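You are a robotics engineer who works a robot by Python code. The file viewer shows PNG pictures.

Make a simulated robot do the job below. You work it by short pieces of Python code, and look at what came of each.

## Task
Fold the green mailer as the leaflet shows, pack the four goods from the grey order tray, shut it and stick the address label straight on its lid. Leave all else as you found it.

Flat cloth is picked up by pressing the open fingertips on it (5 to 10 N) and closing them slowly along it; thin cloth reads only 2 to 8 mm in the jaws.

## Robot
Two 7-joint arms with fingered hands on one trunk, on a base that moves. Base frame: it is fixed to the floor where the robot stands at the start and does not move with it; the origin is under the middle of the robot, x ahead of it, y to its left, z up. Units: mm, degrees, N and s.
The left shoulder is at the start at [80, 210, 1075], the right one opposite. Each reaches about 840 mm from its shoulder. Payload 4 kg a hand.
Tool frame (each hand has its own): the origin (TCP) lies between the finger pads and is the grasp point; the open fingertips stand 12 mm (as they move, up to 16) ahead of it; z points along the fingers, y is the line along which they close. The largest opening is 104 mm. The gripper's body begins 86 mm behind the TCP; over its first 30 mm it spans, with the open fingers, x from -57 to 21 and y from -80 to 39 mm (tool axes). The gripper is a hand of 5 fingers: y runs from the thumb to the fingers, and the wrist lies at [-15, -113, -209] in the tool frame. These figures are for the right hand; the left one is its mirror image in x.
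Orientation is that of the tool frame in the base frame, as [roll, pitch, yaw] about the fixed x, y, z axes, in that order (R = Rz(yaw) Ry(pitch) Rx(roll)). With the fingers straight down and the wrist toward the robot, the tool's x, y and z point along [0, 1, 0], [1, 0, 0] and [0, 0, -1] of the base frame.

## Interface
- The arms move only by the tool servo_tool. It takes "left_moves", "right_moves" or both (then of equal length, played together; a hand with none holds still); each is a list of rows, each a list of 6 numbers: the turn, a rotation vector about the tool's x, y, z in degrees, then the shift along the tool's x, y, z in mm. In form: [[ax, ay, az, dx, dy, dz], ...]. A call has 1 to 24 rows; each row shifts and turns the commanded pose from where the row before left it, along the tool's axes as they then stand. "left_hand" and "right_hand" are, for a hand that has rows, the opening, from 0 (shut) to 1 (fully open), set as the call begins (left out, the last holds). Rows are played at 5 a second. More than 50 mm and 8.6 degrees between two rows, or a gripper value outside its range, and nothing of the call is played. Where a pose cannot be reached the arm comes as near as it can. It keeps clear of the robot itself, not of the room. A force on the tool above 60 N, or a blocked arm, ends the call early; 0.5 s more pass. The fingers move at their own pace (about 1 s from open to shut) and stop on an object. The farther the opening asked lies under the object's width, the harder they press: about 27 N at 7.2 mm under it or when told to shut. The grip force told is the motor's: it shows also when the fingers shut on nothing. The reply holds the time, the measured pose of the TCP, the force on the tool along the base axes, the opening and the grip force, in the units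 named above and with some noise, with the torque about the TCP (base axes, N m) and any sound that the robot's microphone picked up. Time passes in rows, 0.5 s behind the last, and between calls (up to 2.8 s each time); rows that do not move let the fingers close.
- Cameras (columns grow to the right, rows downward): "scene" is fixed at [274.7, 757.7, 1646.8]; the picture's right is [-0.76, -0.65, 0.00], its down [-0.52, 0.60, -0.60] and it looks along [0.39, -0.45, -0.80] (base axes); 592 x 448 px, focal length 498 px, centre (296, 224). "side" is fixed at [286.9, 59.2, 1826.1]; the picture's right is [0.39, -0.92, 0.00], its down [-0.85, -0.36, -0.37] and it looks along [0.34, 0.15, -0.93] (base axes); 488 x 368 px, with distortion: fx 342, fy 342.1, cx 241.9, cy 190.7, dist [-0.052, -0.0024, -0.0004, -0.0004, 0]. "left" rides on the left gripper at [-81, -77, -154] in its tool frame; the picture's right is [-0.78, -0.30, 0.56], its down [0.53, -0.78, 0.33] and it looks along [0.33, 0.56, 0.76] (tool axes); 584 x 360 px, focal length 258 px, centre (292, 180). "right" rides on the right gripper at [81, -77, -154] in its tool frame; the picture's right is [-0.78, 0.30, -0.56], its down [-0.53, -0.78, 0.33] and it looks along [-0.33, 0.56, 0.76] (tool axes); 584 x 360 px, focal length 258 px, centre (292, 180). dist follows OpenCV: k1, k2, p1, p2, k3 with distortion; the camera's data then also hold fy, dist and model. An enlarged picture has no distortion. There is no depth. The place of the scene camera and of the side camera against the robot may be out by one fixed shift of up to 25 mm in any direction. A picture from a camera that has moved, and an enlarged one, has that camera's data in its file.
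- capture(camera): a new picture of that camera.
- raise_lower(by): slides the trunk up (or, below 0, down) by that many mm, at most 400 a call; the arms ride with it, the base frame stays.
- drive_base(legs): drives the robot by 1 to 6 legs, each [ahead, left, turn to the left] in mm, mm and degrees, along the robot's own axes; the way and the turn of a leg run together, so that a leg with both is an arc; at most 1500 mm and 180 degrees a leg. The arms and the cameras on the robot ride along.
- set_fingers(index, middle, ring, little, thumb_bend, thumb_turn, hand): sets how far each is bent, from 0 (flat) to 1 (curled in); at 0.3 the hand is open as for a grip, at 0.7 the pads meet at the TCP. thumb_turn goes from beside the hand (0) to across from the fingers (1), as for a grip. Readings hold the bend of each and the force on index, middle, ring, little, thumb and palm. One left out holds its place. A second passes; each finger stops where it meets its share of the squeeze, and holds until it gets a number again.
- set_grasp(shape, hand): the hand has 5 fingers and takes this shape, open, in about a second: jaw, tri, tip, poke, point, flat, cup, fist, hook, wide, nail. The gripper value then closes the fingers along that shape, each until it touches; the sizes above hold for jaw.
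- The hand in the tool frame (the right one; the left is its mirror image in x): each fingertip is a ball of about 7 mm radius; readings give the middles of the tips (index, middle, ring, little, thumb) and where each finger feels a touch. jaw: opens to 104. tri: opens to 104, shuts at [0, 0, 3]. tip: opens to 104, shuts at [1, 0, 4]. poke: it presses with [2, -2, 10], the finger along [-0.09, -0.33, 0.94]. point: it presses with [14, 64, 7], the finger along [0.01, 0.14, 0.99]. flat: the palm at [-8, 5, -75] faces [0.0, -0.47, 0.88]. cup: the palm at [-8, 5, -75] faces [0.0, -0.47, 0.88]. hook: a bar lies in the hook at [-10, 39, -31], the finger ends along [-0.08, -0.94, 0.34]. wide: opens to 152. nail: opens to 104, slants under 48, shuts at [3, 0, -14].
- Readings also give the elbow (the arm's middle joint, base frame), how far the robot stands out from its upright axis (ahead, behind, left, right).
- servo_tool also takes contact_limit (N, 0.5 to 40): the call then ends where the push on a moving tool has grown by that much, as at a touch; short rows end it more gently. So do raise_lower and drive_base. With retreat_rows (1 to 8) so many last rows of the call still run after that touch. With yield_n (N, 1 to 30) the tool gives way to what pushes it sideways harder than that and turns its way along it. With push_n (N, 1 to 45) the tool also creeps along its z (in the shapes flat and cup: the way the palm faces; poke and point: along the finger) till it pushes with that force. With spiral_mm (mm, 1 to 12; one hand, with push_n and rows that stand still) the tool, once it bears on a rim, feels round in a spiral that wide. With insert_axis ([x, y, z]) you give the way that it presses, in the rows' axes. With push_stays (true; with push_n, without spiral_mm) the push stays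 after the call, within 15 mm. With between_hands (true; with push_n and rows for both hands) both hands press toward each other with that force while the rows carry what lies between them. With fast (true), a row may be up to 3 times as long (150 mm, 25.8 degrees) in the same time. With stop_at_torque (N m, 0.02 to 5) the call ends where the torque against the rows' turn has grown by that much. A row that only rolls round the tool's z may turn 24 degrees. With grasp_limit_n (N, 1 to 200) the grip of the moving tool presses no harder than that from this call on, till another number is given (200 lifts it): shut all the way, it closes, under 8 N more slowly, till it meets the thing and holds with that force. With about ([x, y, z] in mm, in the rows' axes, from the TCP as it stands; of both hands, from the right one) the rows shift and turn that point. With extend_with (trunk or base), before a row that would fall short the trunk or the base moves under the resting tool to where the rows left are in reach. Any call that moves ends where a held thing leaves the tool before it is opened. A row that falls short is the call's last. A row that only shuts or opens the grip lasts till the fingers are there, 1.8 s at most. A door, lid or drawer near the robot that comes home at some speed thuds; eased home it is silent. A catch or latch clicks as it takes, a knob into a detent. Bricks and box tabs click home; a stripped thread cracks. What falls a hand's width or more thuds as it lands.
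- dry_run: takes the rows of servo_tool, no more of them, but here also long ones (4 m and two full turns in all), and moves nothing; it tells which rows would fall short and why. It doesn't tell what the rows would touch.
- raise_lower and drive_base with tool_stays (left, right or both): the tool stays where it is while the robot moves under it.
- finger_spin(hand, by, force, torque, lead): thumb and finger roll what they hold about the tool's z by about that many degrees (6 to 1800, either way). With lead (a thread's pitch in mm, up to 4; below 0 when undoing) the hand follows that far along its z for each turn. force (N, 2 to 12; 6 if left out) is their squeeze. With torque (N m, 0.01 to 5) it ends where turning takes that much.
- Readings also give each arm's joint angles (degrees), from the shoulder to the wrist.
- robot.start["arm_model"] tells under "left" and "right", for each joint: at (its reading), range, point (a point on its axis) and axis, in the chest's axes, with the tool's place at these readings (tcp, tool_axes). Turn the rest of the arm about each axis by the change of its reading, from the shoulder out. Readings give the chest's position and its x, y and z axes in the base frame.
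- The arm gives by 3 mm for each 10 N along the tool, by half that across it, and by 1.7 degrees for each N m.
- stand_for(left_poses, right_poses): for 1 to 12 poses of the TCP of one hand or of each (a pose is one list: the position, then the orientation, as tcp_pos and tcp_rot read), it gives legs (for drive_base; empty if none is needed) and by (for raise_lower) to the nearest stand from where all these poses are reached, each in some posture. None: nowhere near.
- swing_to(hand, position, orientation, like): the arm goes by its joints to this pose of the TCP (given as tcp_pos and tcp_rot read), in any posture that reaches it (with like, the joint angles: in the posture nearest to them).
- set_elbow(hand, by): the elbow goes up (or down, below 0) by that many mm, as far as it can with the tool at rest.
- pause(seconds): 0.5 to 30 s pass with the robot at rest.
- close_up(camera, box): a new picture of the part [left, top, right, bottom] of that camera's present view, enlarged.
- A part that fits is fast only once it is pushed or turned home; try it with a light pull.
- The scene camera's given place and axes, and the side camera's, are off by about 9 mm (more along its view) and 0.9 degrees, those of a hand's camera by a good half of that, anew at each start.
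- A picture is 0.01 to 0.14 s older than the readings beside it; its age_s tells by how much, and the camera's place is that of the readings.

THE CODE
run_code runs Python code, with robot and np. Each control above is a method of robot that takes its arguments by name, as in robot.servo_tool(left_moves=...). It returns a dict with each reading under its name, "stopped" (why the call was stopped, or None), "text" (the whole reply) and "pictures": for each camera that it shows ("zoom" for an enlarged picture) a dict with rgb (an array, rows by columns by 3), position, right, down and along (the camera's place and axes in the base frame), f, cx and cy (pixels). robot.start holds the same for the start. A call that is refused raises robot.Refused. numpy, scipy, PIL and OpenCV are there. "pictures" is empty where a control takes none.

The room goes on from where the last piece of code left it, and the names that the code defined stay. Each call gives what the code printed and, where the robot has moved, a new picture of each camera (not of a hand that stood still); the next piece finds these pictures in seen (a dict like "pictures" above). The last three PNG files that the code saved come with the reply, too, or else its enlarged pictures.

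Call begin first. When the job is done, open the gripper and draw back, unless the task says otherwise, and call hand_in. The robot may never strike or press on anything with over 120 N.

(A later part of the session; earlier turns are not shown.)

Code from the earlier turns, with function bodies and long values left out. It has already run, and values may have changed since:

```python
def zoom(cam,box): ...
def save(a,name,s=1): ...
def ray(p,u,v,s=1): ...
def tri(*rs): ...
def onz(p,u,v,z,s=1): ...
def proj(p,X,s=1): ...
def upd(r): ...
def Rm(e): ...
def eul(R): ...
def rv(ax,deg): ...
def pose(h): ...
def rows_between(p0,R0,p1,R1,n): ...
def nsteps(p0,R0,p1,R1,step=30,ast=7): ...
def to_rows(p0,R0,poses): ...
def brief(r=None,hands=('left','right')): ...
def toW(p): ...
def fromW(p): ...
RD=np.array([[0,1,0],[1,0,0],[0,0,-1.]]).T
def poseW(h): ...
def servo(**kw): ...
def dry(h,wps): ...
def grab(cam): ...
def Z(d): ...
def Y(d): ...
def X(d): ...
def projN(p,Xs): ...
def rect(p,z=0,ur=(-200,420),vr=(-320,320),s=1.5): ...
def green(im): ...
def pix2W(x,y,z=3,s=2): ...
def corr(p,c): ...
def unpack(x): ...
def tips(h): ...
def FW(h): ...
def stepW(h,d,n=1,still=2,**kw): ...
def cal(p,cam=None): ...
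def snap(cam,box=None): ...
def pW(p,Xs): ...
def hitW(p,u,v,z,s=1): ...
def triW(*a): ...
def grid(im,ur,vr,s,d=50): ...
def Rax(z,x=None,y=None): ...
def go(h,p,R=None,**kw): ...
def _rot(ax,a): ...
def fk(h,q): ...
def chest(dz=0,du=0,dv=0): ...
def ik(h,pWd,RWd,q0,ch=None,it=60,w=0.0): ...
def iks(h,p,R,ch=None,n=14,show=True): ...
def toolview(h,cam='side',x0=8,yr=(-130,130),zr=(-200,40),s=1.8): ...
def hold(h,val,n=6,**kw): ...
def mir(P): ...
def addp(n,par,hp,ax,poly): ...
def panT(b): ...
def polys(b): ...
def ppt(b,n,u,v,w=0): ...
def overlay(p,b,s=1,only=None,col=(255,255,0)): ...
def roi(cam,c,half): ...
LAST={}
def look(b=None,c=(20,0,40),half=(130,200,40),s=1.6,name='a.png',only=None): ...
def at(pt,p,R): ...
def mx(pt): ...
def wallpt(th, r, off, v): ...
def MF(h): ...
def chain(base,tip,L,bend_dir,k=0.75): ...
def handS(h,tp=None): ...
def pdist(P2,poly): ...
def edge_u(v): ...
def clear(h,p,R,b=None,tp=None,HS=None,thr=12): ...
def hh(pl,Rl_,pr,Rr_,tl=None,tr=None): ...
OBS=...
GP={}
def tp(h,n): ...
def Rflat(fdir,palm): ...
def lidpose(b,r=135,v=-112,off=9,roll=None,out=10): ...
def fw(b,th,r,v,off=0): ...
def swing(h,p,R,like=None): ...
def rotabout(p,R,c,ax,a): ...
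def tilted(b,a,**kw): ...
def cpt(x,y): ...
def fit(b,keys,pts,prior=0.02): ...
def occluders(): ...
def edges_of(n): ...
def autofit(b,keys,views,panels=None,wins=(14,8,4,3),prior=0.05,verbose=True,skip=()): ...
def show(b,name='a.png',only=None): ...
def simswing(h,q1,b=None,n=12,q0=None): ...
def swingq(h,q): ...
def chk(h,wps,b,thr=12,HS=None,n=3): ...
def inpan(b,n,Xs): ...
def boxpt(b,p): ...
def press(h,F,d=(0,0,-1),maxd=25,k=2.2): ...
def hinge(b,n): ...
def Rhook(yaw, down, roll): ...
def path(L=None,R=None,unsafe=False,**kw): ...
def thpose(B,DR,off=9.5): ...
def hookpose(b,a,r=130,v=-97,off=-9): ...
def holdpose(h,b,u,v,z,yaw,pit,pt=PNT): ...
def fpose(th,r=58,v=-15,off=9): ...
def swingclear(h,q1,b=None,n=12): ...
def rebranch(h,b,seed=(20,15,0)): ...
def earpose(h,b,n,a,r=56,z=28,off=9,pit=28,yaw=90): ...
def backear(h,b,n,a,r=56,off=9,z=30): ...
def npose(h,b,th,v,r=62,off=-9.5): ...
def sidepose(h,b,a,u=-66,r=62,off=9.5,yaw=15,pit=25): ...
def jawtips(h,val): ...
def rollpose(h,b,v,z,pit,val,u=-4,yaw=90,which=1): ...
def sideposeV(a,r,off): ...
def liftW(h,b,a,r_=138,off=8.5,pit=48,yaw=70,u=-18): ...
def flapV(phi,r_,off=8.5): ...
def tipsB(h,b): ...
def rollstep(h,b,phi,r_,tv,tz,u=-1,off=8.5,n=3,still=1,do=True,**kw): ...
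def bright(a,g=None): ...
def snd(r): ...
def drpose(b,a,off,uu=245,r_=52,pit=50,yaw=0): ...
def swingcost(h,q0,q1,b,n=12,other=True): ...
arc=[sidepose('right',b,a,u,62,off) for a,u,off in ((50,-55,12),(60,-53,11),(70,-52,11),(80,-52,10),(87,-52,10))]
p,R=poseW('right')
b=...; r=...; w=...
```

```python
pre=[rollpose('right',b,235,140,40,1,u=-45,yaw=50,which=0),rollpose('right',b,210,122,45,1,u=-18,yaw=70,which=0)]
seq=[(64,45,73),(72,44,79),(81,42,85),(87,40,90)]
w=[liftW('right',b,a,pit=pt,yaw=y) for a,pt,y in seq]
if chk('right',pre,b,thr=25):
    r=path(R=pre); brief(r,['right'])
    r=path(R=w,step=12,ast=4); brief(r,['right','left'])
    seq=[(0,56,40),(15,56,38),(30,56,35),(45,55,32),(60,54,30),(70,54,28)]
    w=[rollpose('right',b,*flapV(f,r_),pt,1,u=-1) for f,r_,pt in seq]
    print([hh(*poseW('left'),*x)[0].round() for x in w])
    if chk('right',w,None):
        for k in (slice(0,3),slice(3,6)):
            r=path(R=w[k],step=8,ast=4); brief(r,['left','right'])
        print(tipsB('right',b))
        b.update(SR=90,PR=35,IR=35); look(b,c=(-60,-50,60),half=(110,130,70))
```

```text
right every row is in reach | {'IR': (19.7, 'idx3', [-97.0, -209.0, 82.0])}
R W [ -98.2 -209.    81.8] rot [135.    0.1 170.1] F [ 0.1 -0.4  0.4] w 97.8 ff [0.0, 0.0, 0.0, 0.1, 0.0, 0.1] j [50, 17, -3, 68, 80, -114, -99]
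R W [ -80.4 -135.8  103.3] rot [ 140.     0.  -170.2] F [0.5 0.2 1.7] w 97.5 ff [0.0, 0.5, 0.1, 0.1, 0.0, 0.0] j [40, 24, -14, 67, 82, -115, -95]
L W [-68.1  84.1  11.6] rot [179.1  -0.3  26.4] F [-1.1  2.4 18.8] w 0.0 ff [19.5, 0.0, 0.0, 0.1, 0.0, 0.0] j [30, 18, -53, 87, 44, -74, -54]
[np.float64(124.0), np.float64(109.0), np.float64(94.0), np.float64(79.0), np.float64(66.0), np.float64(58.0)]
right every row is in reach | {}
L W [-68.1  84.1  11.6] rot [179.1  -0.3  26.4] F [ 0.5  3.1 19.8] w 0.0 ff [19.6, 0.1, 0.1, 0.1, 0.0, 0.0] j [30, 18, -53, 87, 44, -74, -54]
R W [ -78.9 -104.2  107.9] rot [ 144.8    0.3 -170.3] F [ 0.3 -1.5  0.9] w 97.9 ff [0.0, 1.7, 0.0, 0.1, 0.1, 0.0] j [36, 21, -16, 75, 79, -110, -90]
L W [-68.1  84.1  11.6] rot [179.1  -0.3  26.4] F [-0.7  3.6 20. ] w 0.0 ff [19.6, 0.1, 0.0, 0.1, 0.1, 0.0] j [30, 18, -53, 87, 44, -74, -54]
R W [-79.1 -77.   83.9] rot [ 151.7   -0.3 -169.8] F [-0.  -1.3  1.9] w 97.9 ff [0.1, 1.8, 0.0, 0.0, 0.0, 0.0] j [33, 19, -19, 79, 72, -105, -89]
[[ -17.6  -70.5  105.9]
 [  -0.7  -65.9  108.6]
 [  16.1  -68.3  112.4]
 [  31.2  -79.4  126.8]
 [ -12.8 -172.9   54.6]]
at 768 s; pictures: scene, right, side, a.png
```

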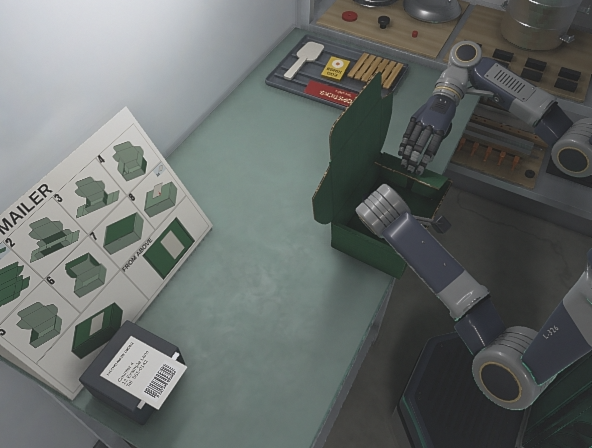

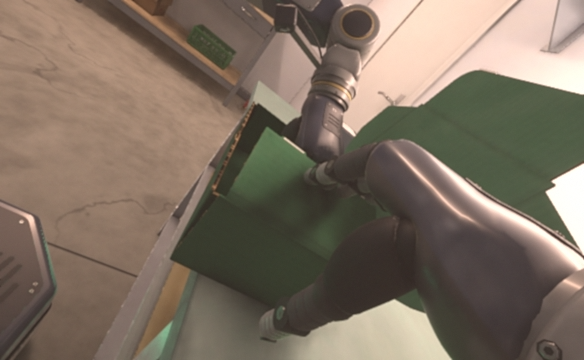

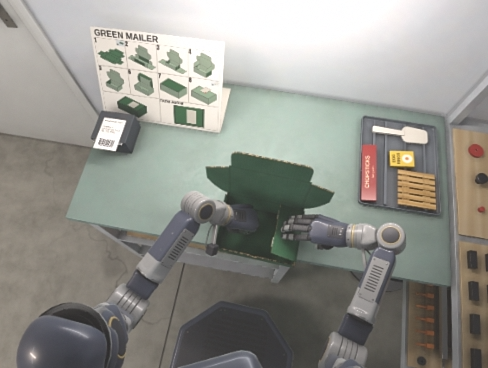

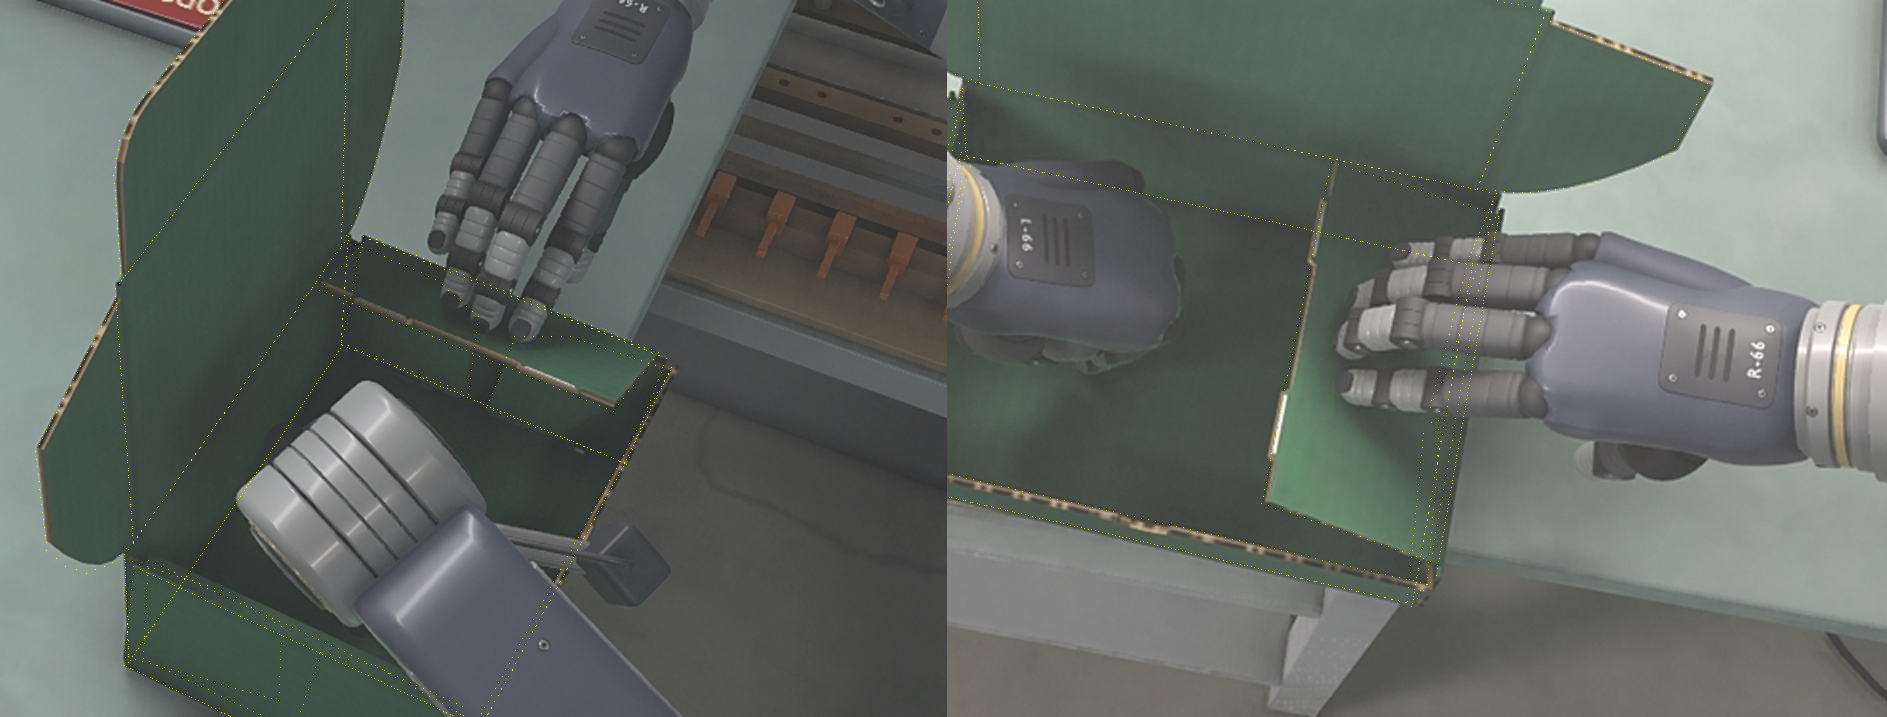

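```python
for a in ((72,54,159,60),(77,54,147,60),(83,54,136,60),(91,54,130,59),(100,53,128,57),(110,53,128,55),(120,53,127.5,53),(130,52,127.5,50),(140,52,127.5,44),(150,52,127.5,39),(158,52,128,35),(165,52,128,31)):
    r=rollstep('right',b,*a,grasp_limit_n=20)
    if r['stopped'] or sum(r['right_finger forces'][:4])>12: break
b.update(SR=90,PR=a[0]/2,IR=a[0]/2); look(b,c=(-60,-50,60),half=(110,130,70)); brief(r,['left'])
z1=snap('left',[190,30,340,140]); save(bright(z1['rgb']),'b.png',2)
```

```text
72 val 0.87 pit 27 mid [ -2.3 -64.3 106.9] want 65 108 th [ -11.9 -157.9   61.1] ff [0.0, 1.4, 0.0, 0.1, 0.1, 0.1] F [-0.7 -0.6  0.7]  []
77 val 0.76 pit 27 mid [ -1.2 -66.2 102.8] want 63 103 th [ -11.5 -149.5   61.2] ff [0.1, 1.5, 0.0, 0.0, 0.1, 0.0] F [-0.  -0.6  1. ]  []
83 val 0.66 pit 26 mid [ -2.7 -58.1  98.5] want 61 97 th [ -13.  -136.    61.4] ff [0.0, 1.2, 0.0, 0.1, 0.0, 0.0] F [-0.7 -1.8  1.5]  []
91 val 0.60 pit 23 mid [ -0.6 -59.4  89.2] want 59 90 th [ -11.7 -133.1   58.4] ff [0.0, 1.7, 0.0, 0.0, 0.0, 0.0] F [ 0.6 -0.3  1.5]  []
100 val 0.56 pit 19 mid [  0.3 -59.7  82.1] want 59 81 th [ -11.1 -129.2   58.8] ff [0.1, 1.3, 0.0, 0.0, 0.1, 0.0] F [ 0.6 -1.2  1.2]  []
110 val 0.53 pit 13 mid [ -0.9 -58.9  72.2] want 60 71 th [ -12.4 -126.8   56.5] ff [0.0, 3.8, 0.0, 0.1, 0.0, 0.0] F [ 1.4 -0.4  3.4]  []
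120 val 0.49 pit 8 mid [ -1.6 -65.4  62.1] want 62 62 th [ -12.5 -125.9   54.4] ff [0.7, 1.9, 0.1, 0.1, 1.4, 0.1] F [ 0.2 -1.7  3.3]  []
130 val 0.44 pit 3 mid [ -0.5 -65.5  52. ] want 67 54 th [ -11.9 -126.2   49.1] ff [0.2, 0.2, 1.2, 0.1, 1.0, 0.0] F [-0.8  0.1  1.9]  []
140 val 0.39 pit 2 mid [ -2.  -75.3  48.2] want 72 46 th [ -14.  -126.    48.5] ff [0.9, 0.6, 0.1, 0.1, 2.8, 0.0] F [ 0.2 -1.5  2.8]  []
150 val 0.33 pit -0 mid [ -1.2 -79.1  37.1] want 78 39 th [ -12.6 -126.1   38.2] ff [0.5, 0.4, 0.6, 0.0, 2.1, 0.0] F [-0.2 -0.9  1.5]  []
158 val 0.28 pit -1 mid [ -0.2 -83.7  35.1] want 84 34 th [ -10.  -125.4   36.1] ff [0.5, 0.6, 0.6, 0.1, 2.3, 0.0] F [-1.1 -1.6  3. ]  []
165 val 0.22 pit -1 mid [  0.2 -90.8  34.1] want 90 31 th [ -11.1 -125.7   33.4] ff [1.2, 0.9, 0.1, 0.0, 3.3, 0.1] F [ 1.5 -1.9  3.6]  []
L W [-68.2  84.2  11.6] rot [179.1  -0.3  26.4] F [-0.1  2.6 19.3] w 0.0 ff [20.0, 0.0, 0.1, 0.0, 0.0, 0.0] j [30, 18, -53, 87, 44, -74, -54]
at 785 s; pictures: scene, right, side, a.png, b.png
```

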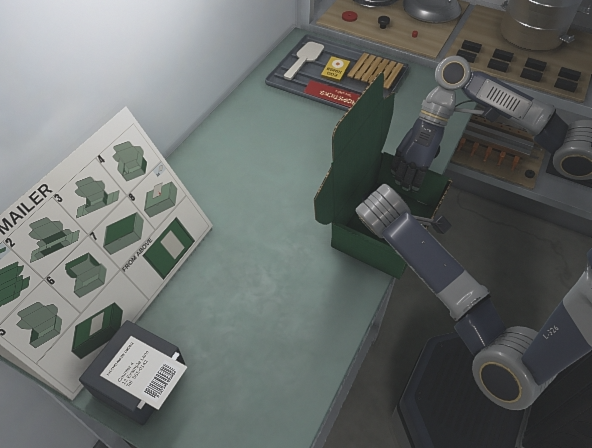

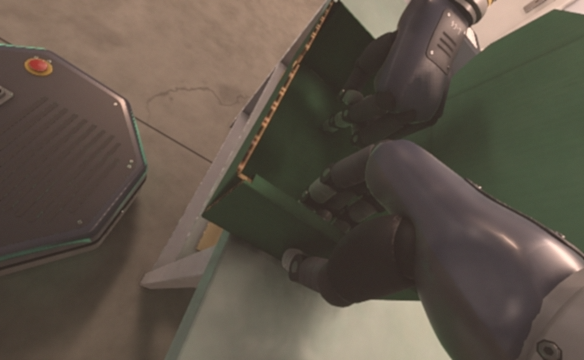

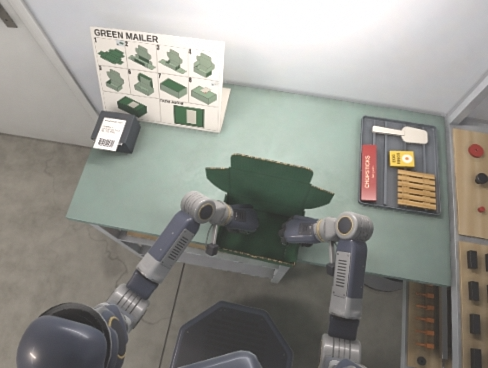

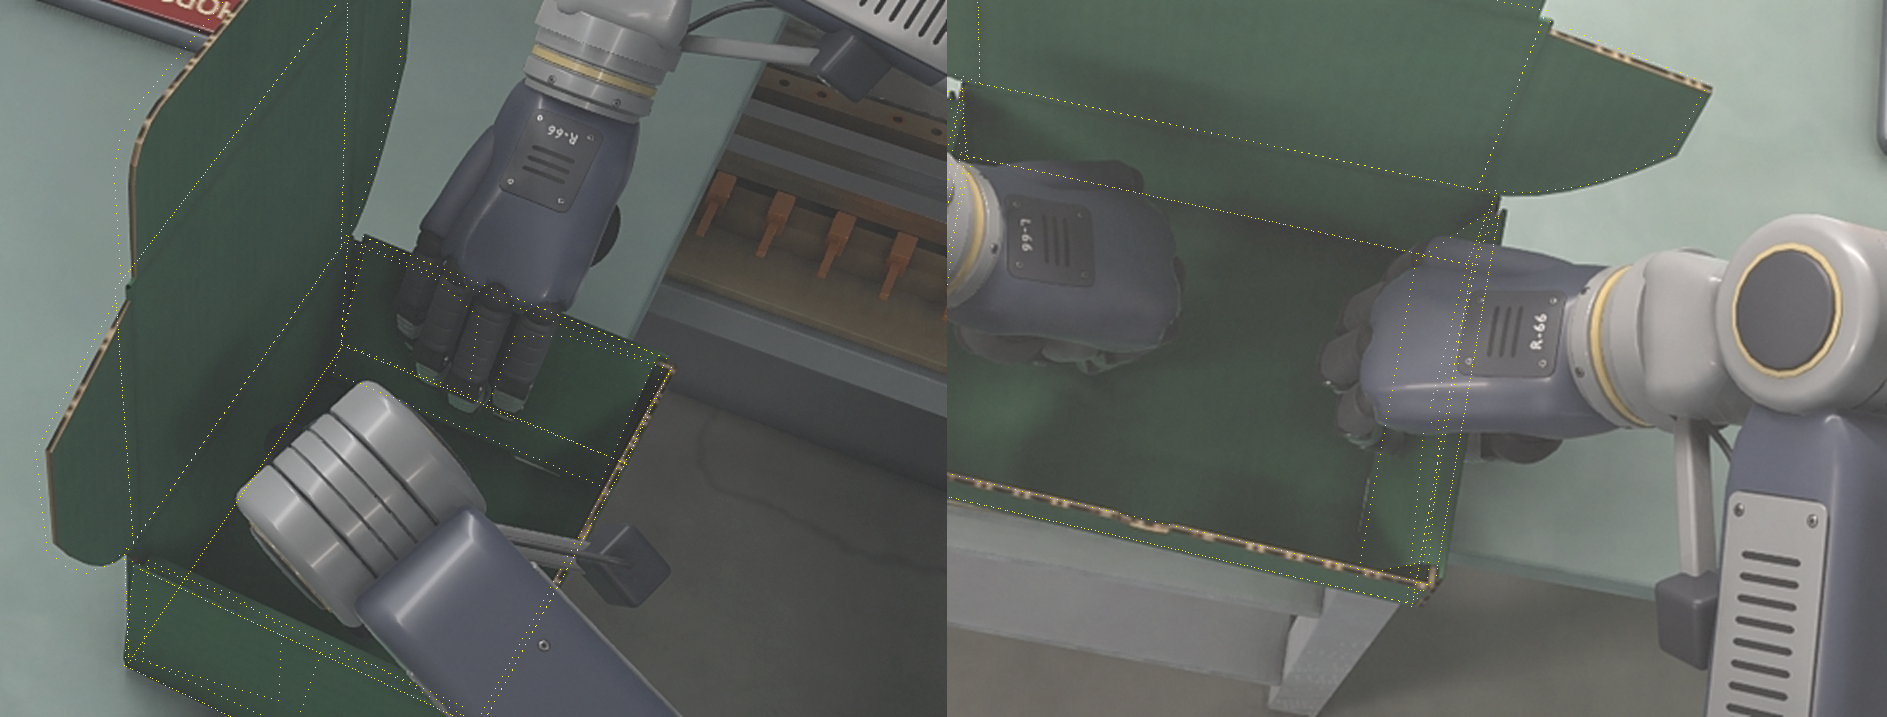

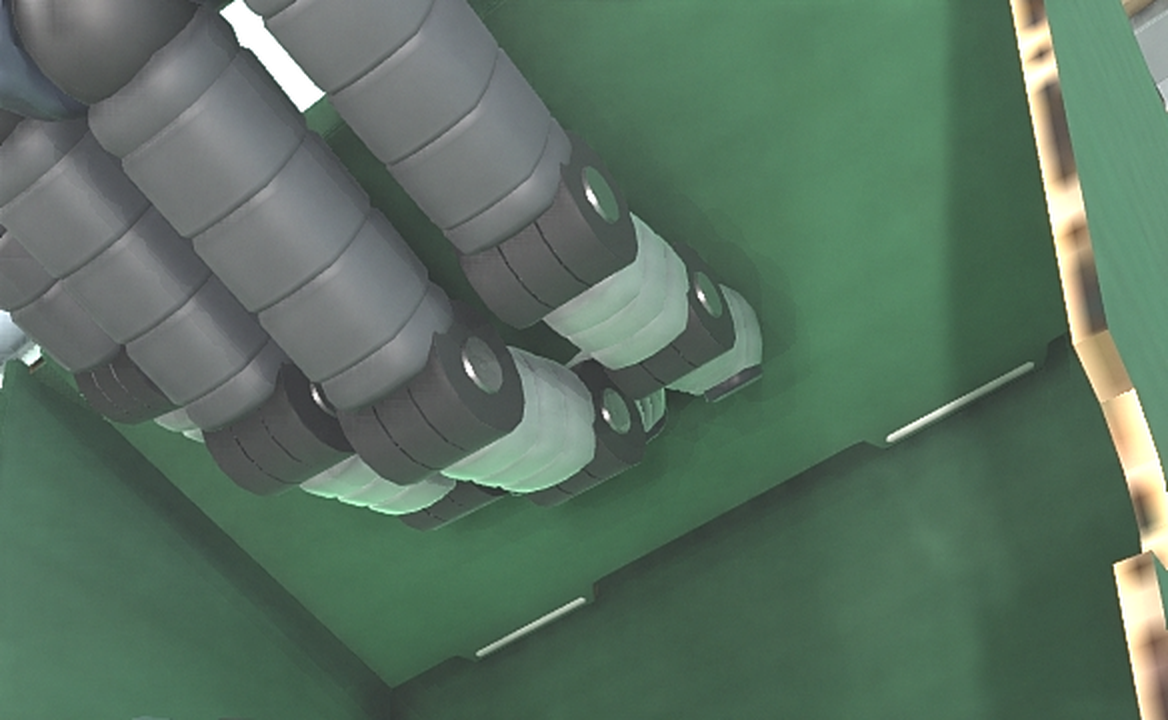

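```python
for a in ((172,52,128,28),(180,52,128,27)):
    r=rollstep('right',b,*a,grasp_limit_n=20,still=2); print(snd(r))
r=hold('right',0.0,n=8,grasp_limit_n=40); brief(r,['left','right']); print(snd(r),r['right_finger_force'],r['right_touch'],tipsB('right',b))
z1=snap('left',[190,30,340,140]); save(bright(z1['rgb']),'b.png',2)
r=hold('right',0.25,n=6); brief(r,['right']); print(snd(r))
z1=snap('left',[190,30,340,140]); save(bright(z1['rgb']),'c.png',2)
```

```text
172 val 0.16 pit 0 mid [ -2.  -92.   28.7] want 96 28 th [ -12.5 -124.2   30. ] ff [6.7, 4.3, 2.1, 0.0, 11.4, 0.1] F [3.4 0.3 7.7]  []
['t: 786.2']
180 val 0.10 pit -3 mid [ -1.8 -96.6  28.8] want 103 26 th [ -12.8 -127.5   30.8] ff [12.0, 8.9, 3.9, 0.2, 15.0, 0.1] F [ 1.3  7.8 10.1]  []
['t: 787.4']
L W [-69.7  84.1  10.6] rot [179.   -0.4  26.4] F [-0.4  3.1 19.7] w 0.0 ff [19.6, 0.0, 0.1, 0.0, 0.0, 0.1] j [30, 18, -53, 87, 44, -74, -54]
R W [-79.5 -73.6  30.5] rot [-177.6    0.  -170.1] F [ 1.2 -0.   6.6] w 11.3 ff [11.5, 7.5, 1.0, 1.0, 21.0, 0.0] j [26, 18, -29, 88, 44, -98, -79]
['t: 789.4'] 26.7 [[5.3, 5.4, 3.8], [-10.9, 6.9, 3.1], [-26.7, 6.5, -0.9], [-43.4, 5.9, -12.8], [-0.2, -3.0, 1.3]] [[ -17.4 -106.9   26.8]
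 [  -1.6 -106.8   28. ]
 [  14.7 -105.2   30.9]
 [  29.8 -105.6   42.1]
 [ -12.1 -125.2   29.2]]
extra {'heard': 'click, click, click, click'}
R W [-79.1 -73.1  30.9] rot [-177.6   -0.1 -170. ] F [-0.1  0.5 -0.2] w 26.6 ff [0.1, 0.1, 0.0, 0.0, 0.2, 0.0] j [26, 18, -29, 87, 44, -98, -79]
heard click, click, click, click
['t: 792.5', 'heard: click, click, click, click']
at 792 s; pictures: scene, right, side, b.png, c.png
```

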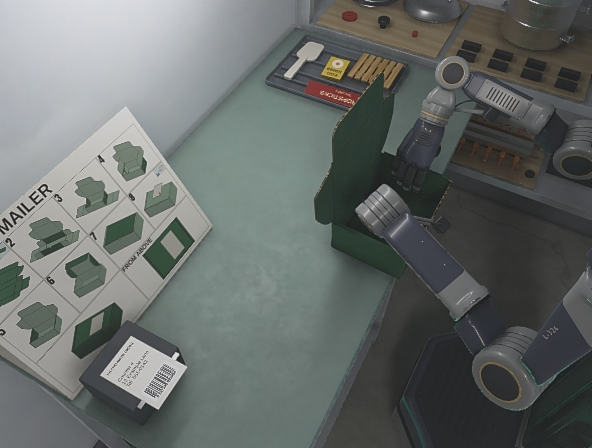

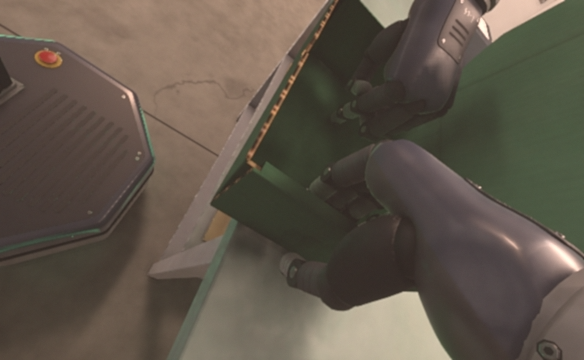

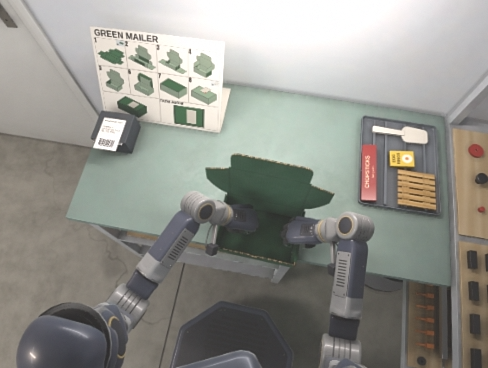

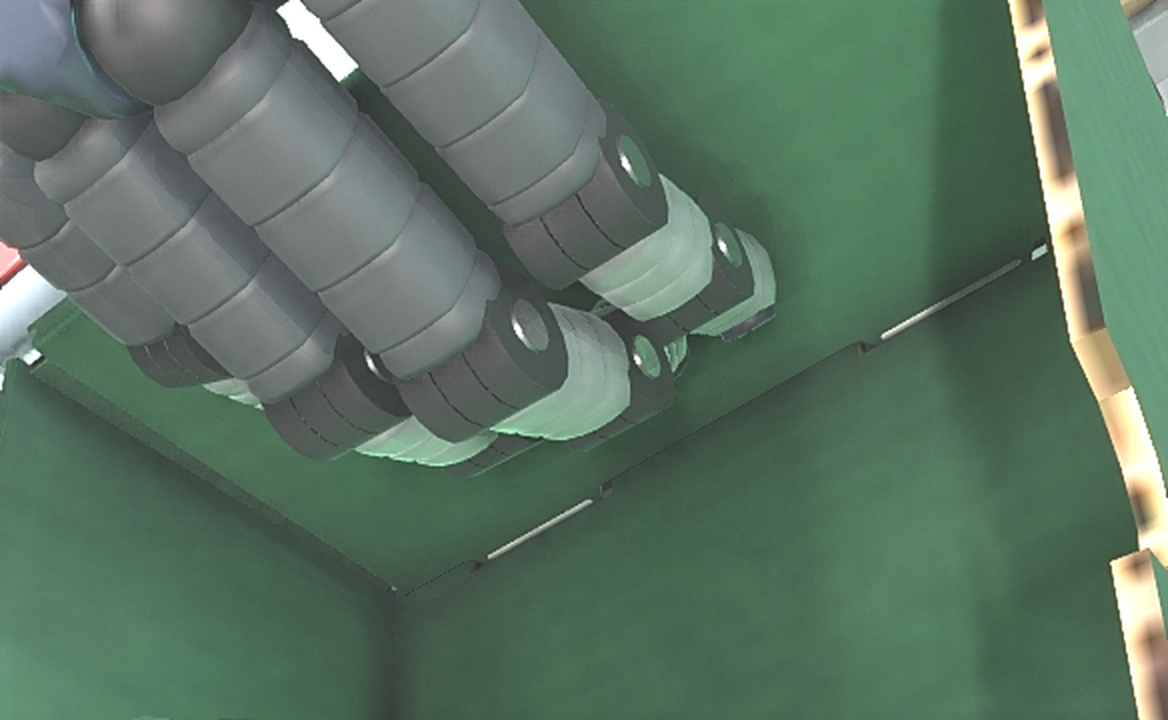

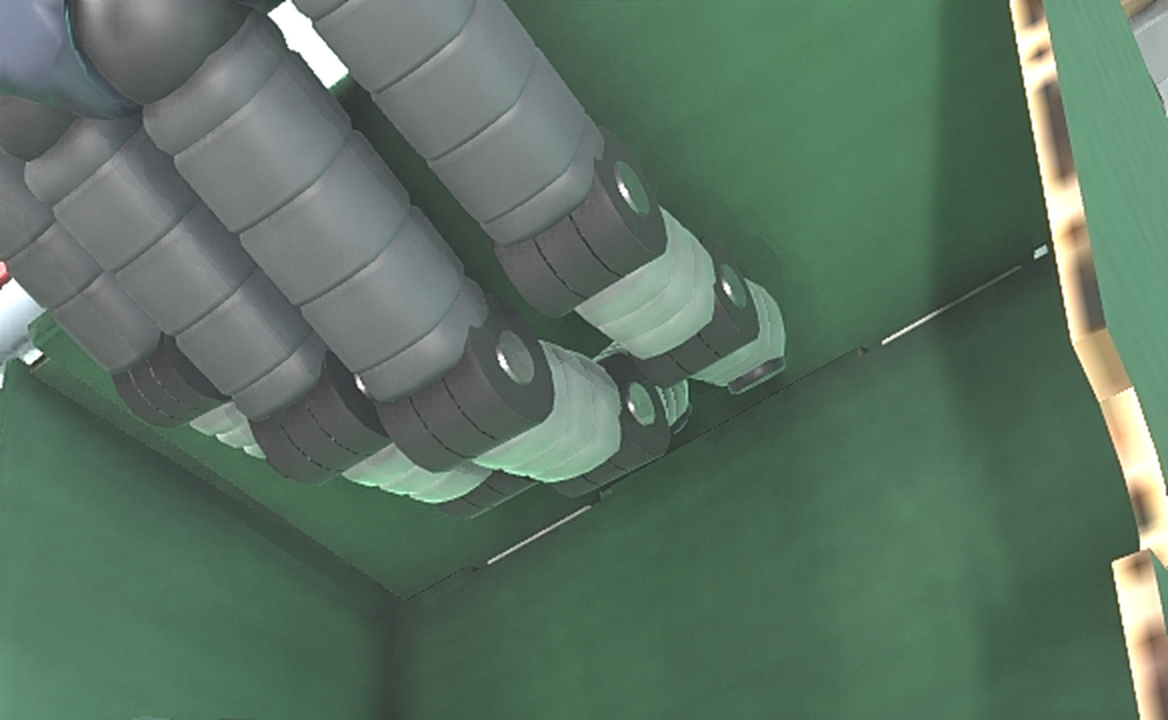

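```python
p,R=poseW('right')
r=path(R=[(p+[0,0,10],R)],rh=0.45); r=path(R=[(p+[0,0,70],R),(p+[-10,-60,130],R),(p+[-20,-150,140],R)]); brief(r,['right'])
p,R=poseW('left')
r=path(L=[(p+[0,0,20],R)],step=6); r=path(L=[(p+[0,0,120],R),(p+[-40,130,150],R),(p+[-90,230,120],R)]); brief(r,['left'])
b.update(PR=90,IR=90,eFR=90,eBR=90,eFL=90,eBL=90)
look(b); b=autofit(b,['u','v','yaw','F','B','lid','SL','SR'],[LAST['scene'],LAST['side']],skip=('eFL','eFR','eBL','eBR'));show(b)
```

```text
R W [ -99.1 -220.5  169.8] rot [-177.6   -0.1 -170. ] F [-0.1 -0.4 -0.1] w 46.5 ff [0.0, 0.1, 0.0, 0.1, 0.0, 0.0] j [61, 42, -48, 95, 74, -115, -72]
L W [-162.2  314.9  130.8] rot [178.9  -0.5  26.4] F [ 0.1 -0.  -0.4] w 0.0 ff [0.0, 0.0, 0.1, 0.0, 0.0, 0.0] j [83, 22, -57, 110, 64, -114, -71]
{'u': -64.7, 'v': 41.4, 'yaw': -1.0, 'F': 86.9, 'B': 85.3, 'lid': -1.6, 'SL': 90.0, 'SR': 87.2} n 476 med 0.74
at 800 s; pictures: scene, right, left, side, a.png
```

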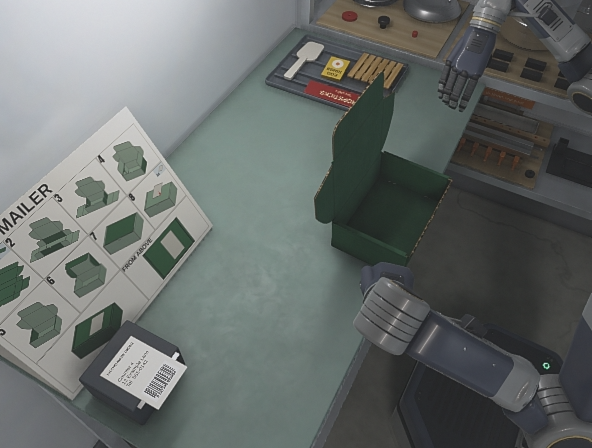

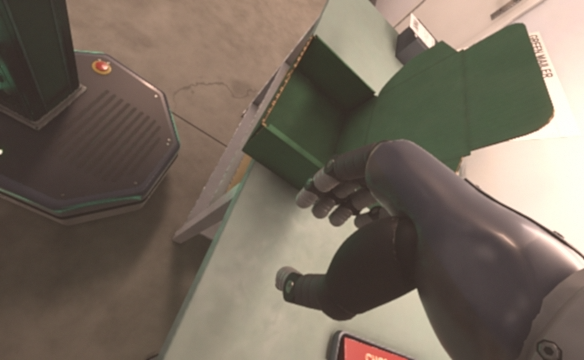

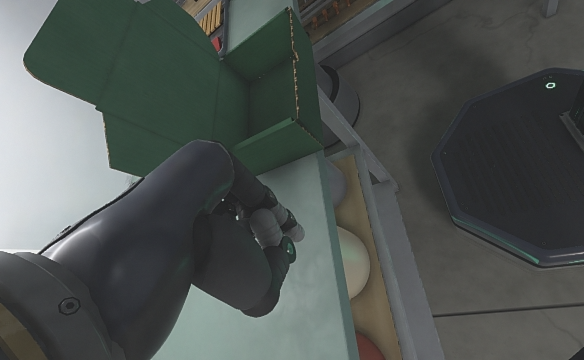

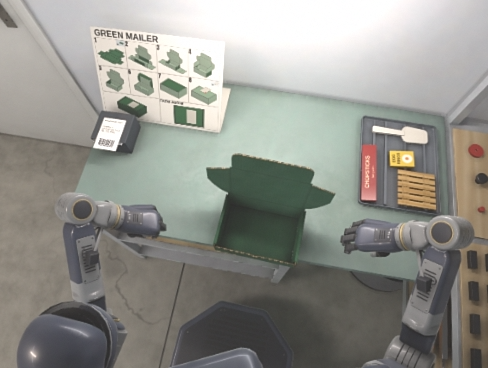

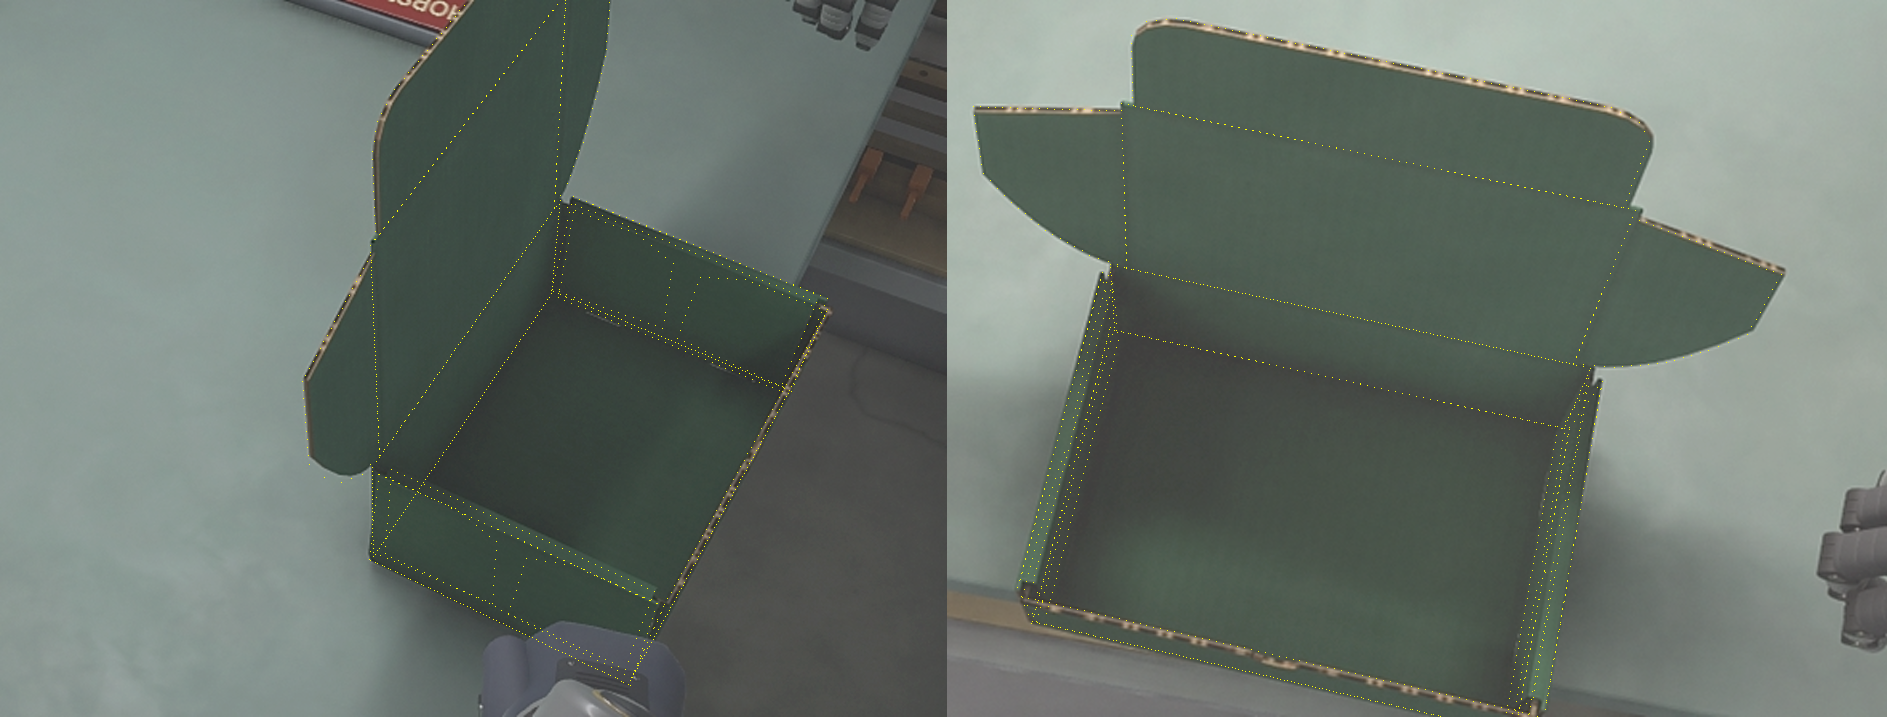

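```python
za=snap('side',[350,110,450,220]); zb=snap('scene',[260,25,420,120]); save(za['rgb'],'a.png',2.4); save(zb['rgb'],'b.png',2.4); print(GP, OBS, za['rgb'].shape, zb['rgb'].shape)
```

```text
{'chop_bl': array([ 304.7, -240.2,   15. ]), 'chop_br': array([ 307.8, -283.9,   23.8]), 'chop_fl': array([ 105.7, -252.5,   16.2]), 'chop_fr': array([ 108.8, -295.9,   25.2]), 'egg_bl': array([ 299.6, -331.4,   16.9]), 'egg_br': array([ 308.3, -407. ,   26.3]), 'egg_fl': array([ 243.9, -336.4,   16.8]), 'egg_fr': array([ 252.1, -410.6,   28.5]), 'tri_bl': array([ 234.7, -361.1,   19.3]), 'tri_br': array([ 240.2, -481.4,   18.8]), 'tri_fl': array([ 115.7, -366.5,   19.2]), 'tri_fr': array([ 121.2, -486. ,   19.9]), 'pad_h': array([ 370.6, -268.9,   18.9]), 'pad_n': array([ 378.5, -378. ,   20.2]), 'pad_e': array([ 378.9, -457.4,   18.8]), 'shelfc': array([ 430.7, -543.1,   26. ]), 'tabc': array([ 494.9, -527. ,   -3.2])} {'tray': ((90, -520, 0), (420, -235, 30)), 'leaflet': ((255, 238, 0), (420, 700, 330)), 'shelf': ((-700, -900, -800), (600, -540, 1200))} (372, 488, 3) (448, 592, 3)
at 800 s; pictures: a.png, b.png
```

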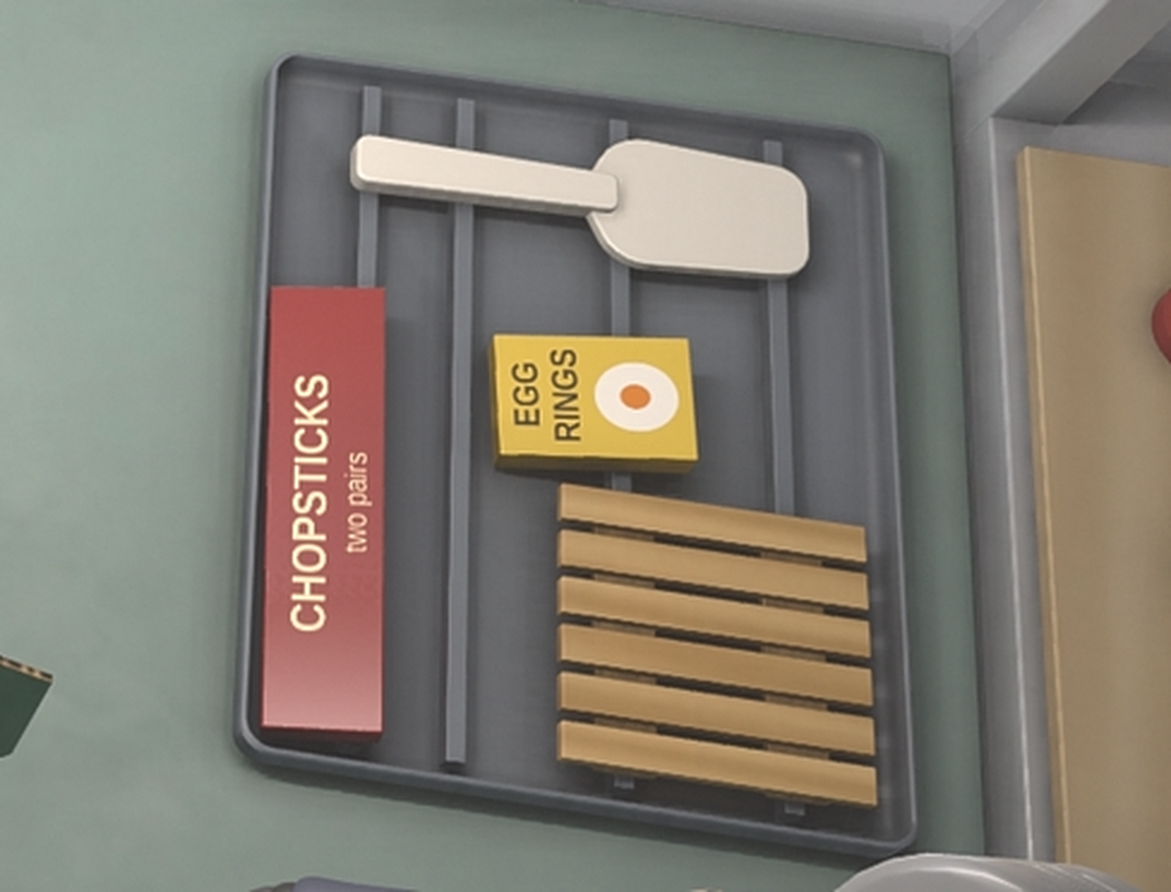

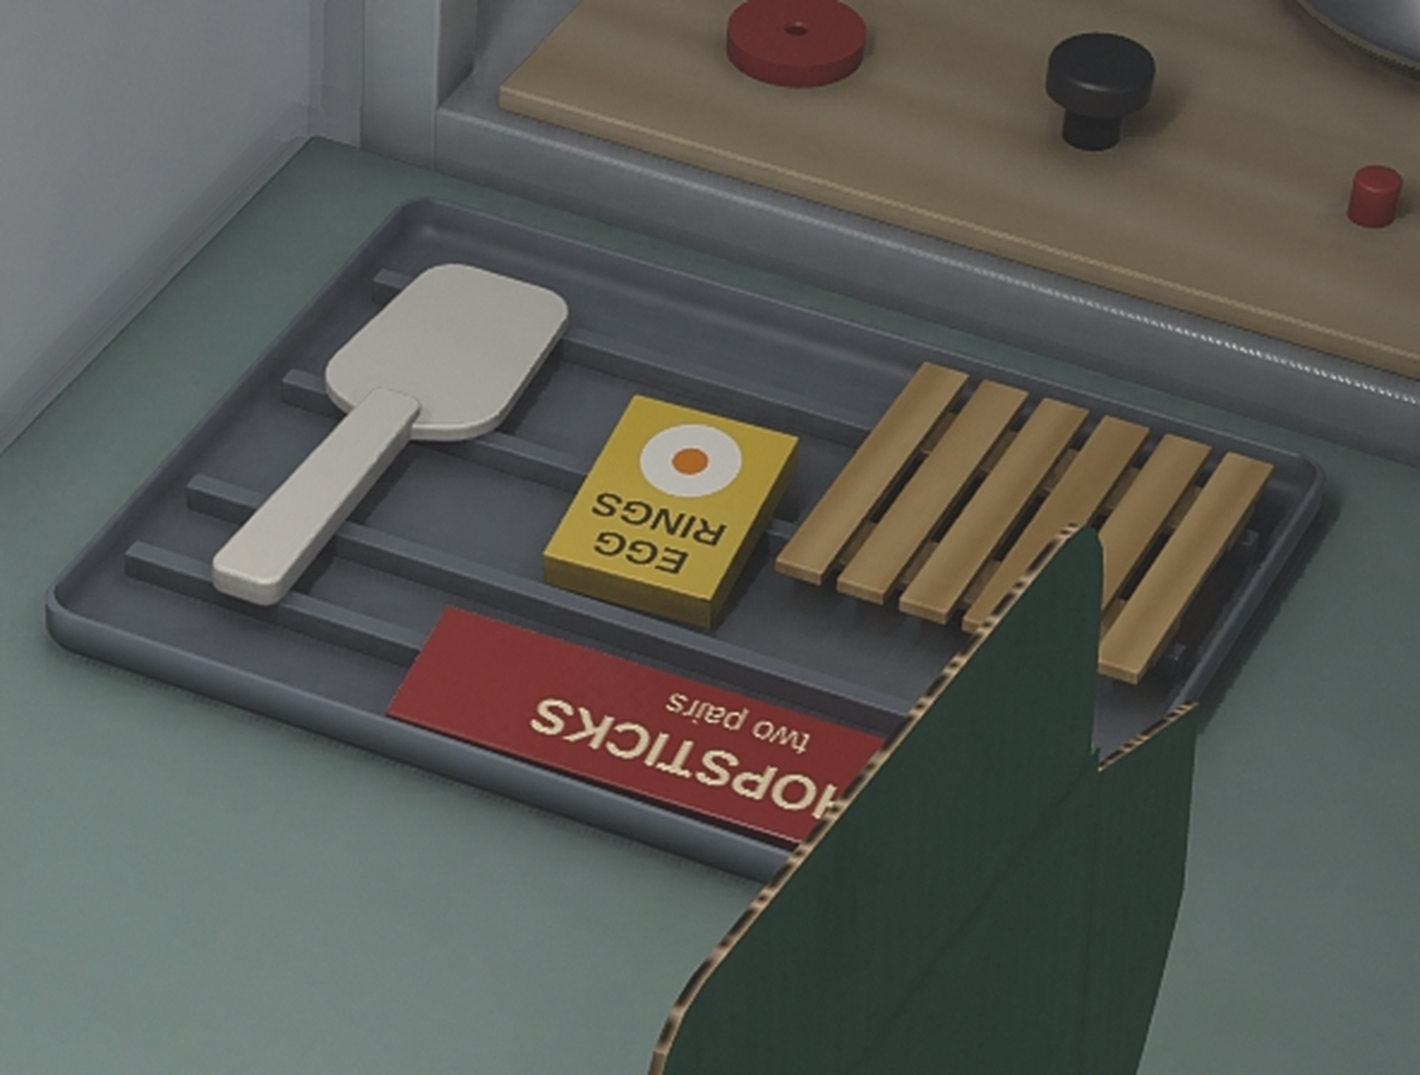

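```python
r=upd(robot.set_grasp(shape='jaw',hand='left')); r=hold('left',0.45,n=6)
def wallpose(h,b,z,u=-10,pit=0):
    sg=1 if h=='left' else -1
    return boxpt(b,(u,sg*114,z)),Z(b['yaw']-sg*90)@Y(-pit)@RD
wl=[wallpose('left',b,z) for z in (125,50)]; wr=[wallpose('right',b,z) for z in (125,50)]
ok=chk('left',wl,b,thr=15)&chk('right',wr,b,thr=15); print(hh(*wl[1],*wr[1]))
b2=dict(b,u=-12,v=25,yaw=0); print(dry('left',wl+[wallpose('left',b2,50)])[:60],dry('right',wr+[wallpose('right',b2,50)])[:60])
if ok:
    r=path(L=wl,R=wr); brief(r,['left','right'])
```

```text
left every row is in reach | {}
right every row is in reach | {'SR': (14.1, 'th3', [-77.0, -72.0, 75.0]), 'PR': (14.5, 'th3', [-77.0, -72.0, 75.0])}
(np.float64(103.0), 'mid1', 'mid1')
every row is in reach
left fingertips at the last pose, as n every row is in reach
right fingertips at the last pose, as 
L W [-71.4 155.4  48.4] rot [-179.9   -0.1    9.9] F [-0.3 -0.9  0.6] w 46.6 ff [0.1, 0.0, 0.1, 0.1, 0.0, 0.0] j [47, 34, -69, 87, 66, -84, -66]
R W [-78.3 -75.2  49.2] rot [ 179.9   -0.2 -170.3] F [-0.5  0.3  0.3] w 46.5 ff [0.1, 0.0, 0.1, 0.1, 0.1, 0.0] j [54, 32, -70, 89, 65, -87, -68]
at 806 s; pictures: scene, right, left, side
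```

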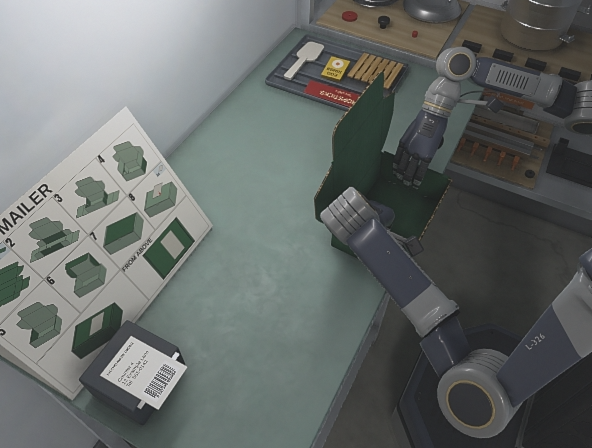

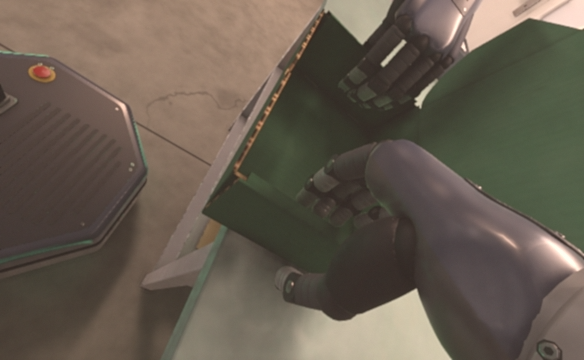

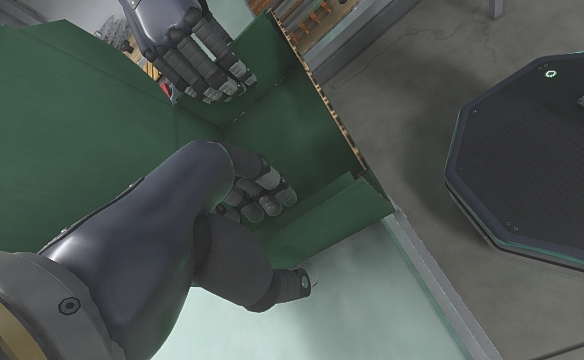

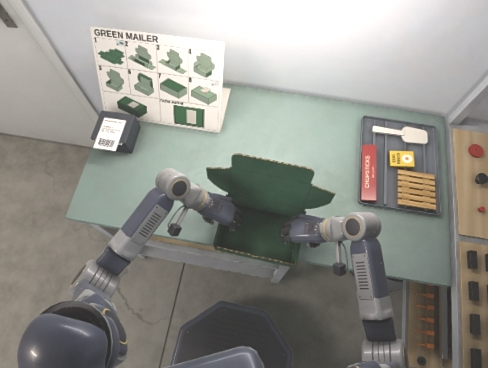

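```python
r=servo(left_moves=[[0]*6]*7,right_moves=[[0]*6]*7,left_hand=0,right_hand=0,grasp_limit_n=9); brief(r,['left','right'])
pl,Rl=poseW('left');pr_,Rr=poseW('right')
d=np.array([52,-16,0.]); 
r=path(L=[(pl+[0,0,1.5],Rl),(pl+d+[0,0,1.5],Rl),(pl+d,Rl)],R=[(pr_+[0,0,1.5],Rr),(pr_+d+[0,0,1.5],Rr),(pr_+d,Rr)],step=8); brief(r,['left','right'])
r=servo(left_moves=[[0]*6]*5,right_moves=[[0]*6]*5,left_hand=0.45,right_hand=0.45)
pl,Rl=poseW('left');pr_,Rr=poseW('right'); b.update(u=b['u']+52,v=b['v']-16)
wl=[(pl+[0,0,70],Rl),(pl+[-50,80,90],Z(30)@Rl),(np.array([-170,400,200.]),Z(-20)@Y(-20)@RD)]
wr=[(pr_+[0,0,70],Rr),(pr_+[-50,-60,90],Z(-30)@Rr),(np.array([-120,-250,160.]),Z(15)@Y(-10)@RD)]
if chk('left',wl,b)&chk('right',wr,b):
    r=path(L=wl,R=wr); brief(r,['left','right'])
look(b); b=autofit(b,['u','v','yaw','F','B','lid','SL','SR'],[LAST['scene'],LAST['side']],skip=('eFL','eFR','eBL','eBR'));show(b)
```

```text
L W [-72.2 152.2  49.3] rot [-179.9   -0.1    9.6] F [-0.5 -2.1  0.1] w 4.8 ff [4.5, 3.0, 1.1, 2.4, 8.3, 0.0] j [47, 34, -69, 87, 66, -84, -66]
R W [-78.4 -75.3  48.7] rot [ 179.9   -0.4 -169.9] F [-0.2  3.   0. ] w 6.9 ff [2.9, 2.6, 1.4, 3.0, 7.2, 0.1] j [54, 32, -70, 89, 65, -87, -68]
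L W [-18.5 138.   51.4] rot [-180.    -0.1    9.6] F [-0.  -3.4  0.9] w 5.0 ff [4.6, 3.5, 1.2, 2.6, 8.3, 0.1] j [34, 42, -63, 74, 71, -80, -68]
R W [-27.  -90.6  51.8] rot [ 179.8   -0.3 -169.9] F [0.1 3.7 0.2] w 7.0 ff [3.6, 2.9, 1.3, 3.1, 6.9, 0.1] j [44, 40, -63, 76, 71, -85, -72]
left every row is in reach | {}
right every row is in reach | {}
L W [-170.6  398.   200.9] rot [160.1   0.3  80.9] F [-0.5 -0.5  0.1] w 45.0 ff [0.0, 0.0, 0.0, 0.0, 0.0, 0.0] j [92, 7, -25, 125, 65, -107, -52]
R W [-121.2 -250.1  157.9] rot [169.8   0.1 115.5] F [ 0.3  0.7 -0.9] w 45.2 ff [0.0, 0.0, 0.0, 0.0, 0.0, 0.0] j [92, 1, -49, 126, 39, -95, -42]
{'u': -11.1, 'v': 24.4, 'yaw': -1.2, 'F': 79.8, 'B': 92.3, 'lid': -7.9, 'SL': 90.0, 'SR': 83.1} n 448 med 0.87
at 819 s; pictures: scene, right, left, side, a.png
```

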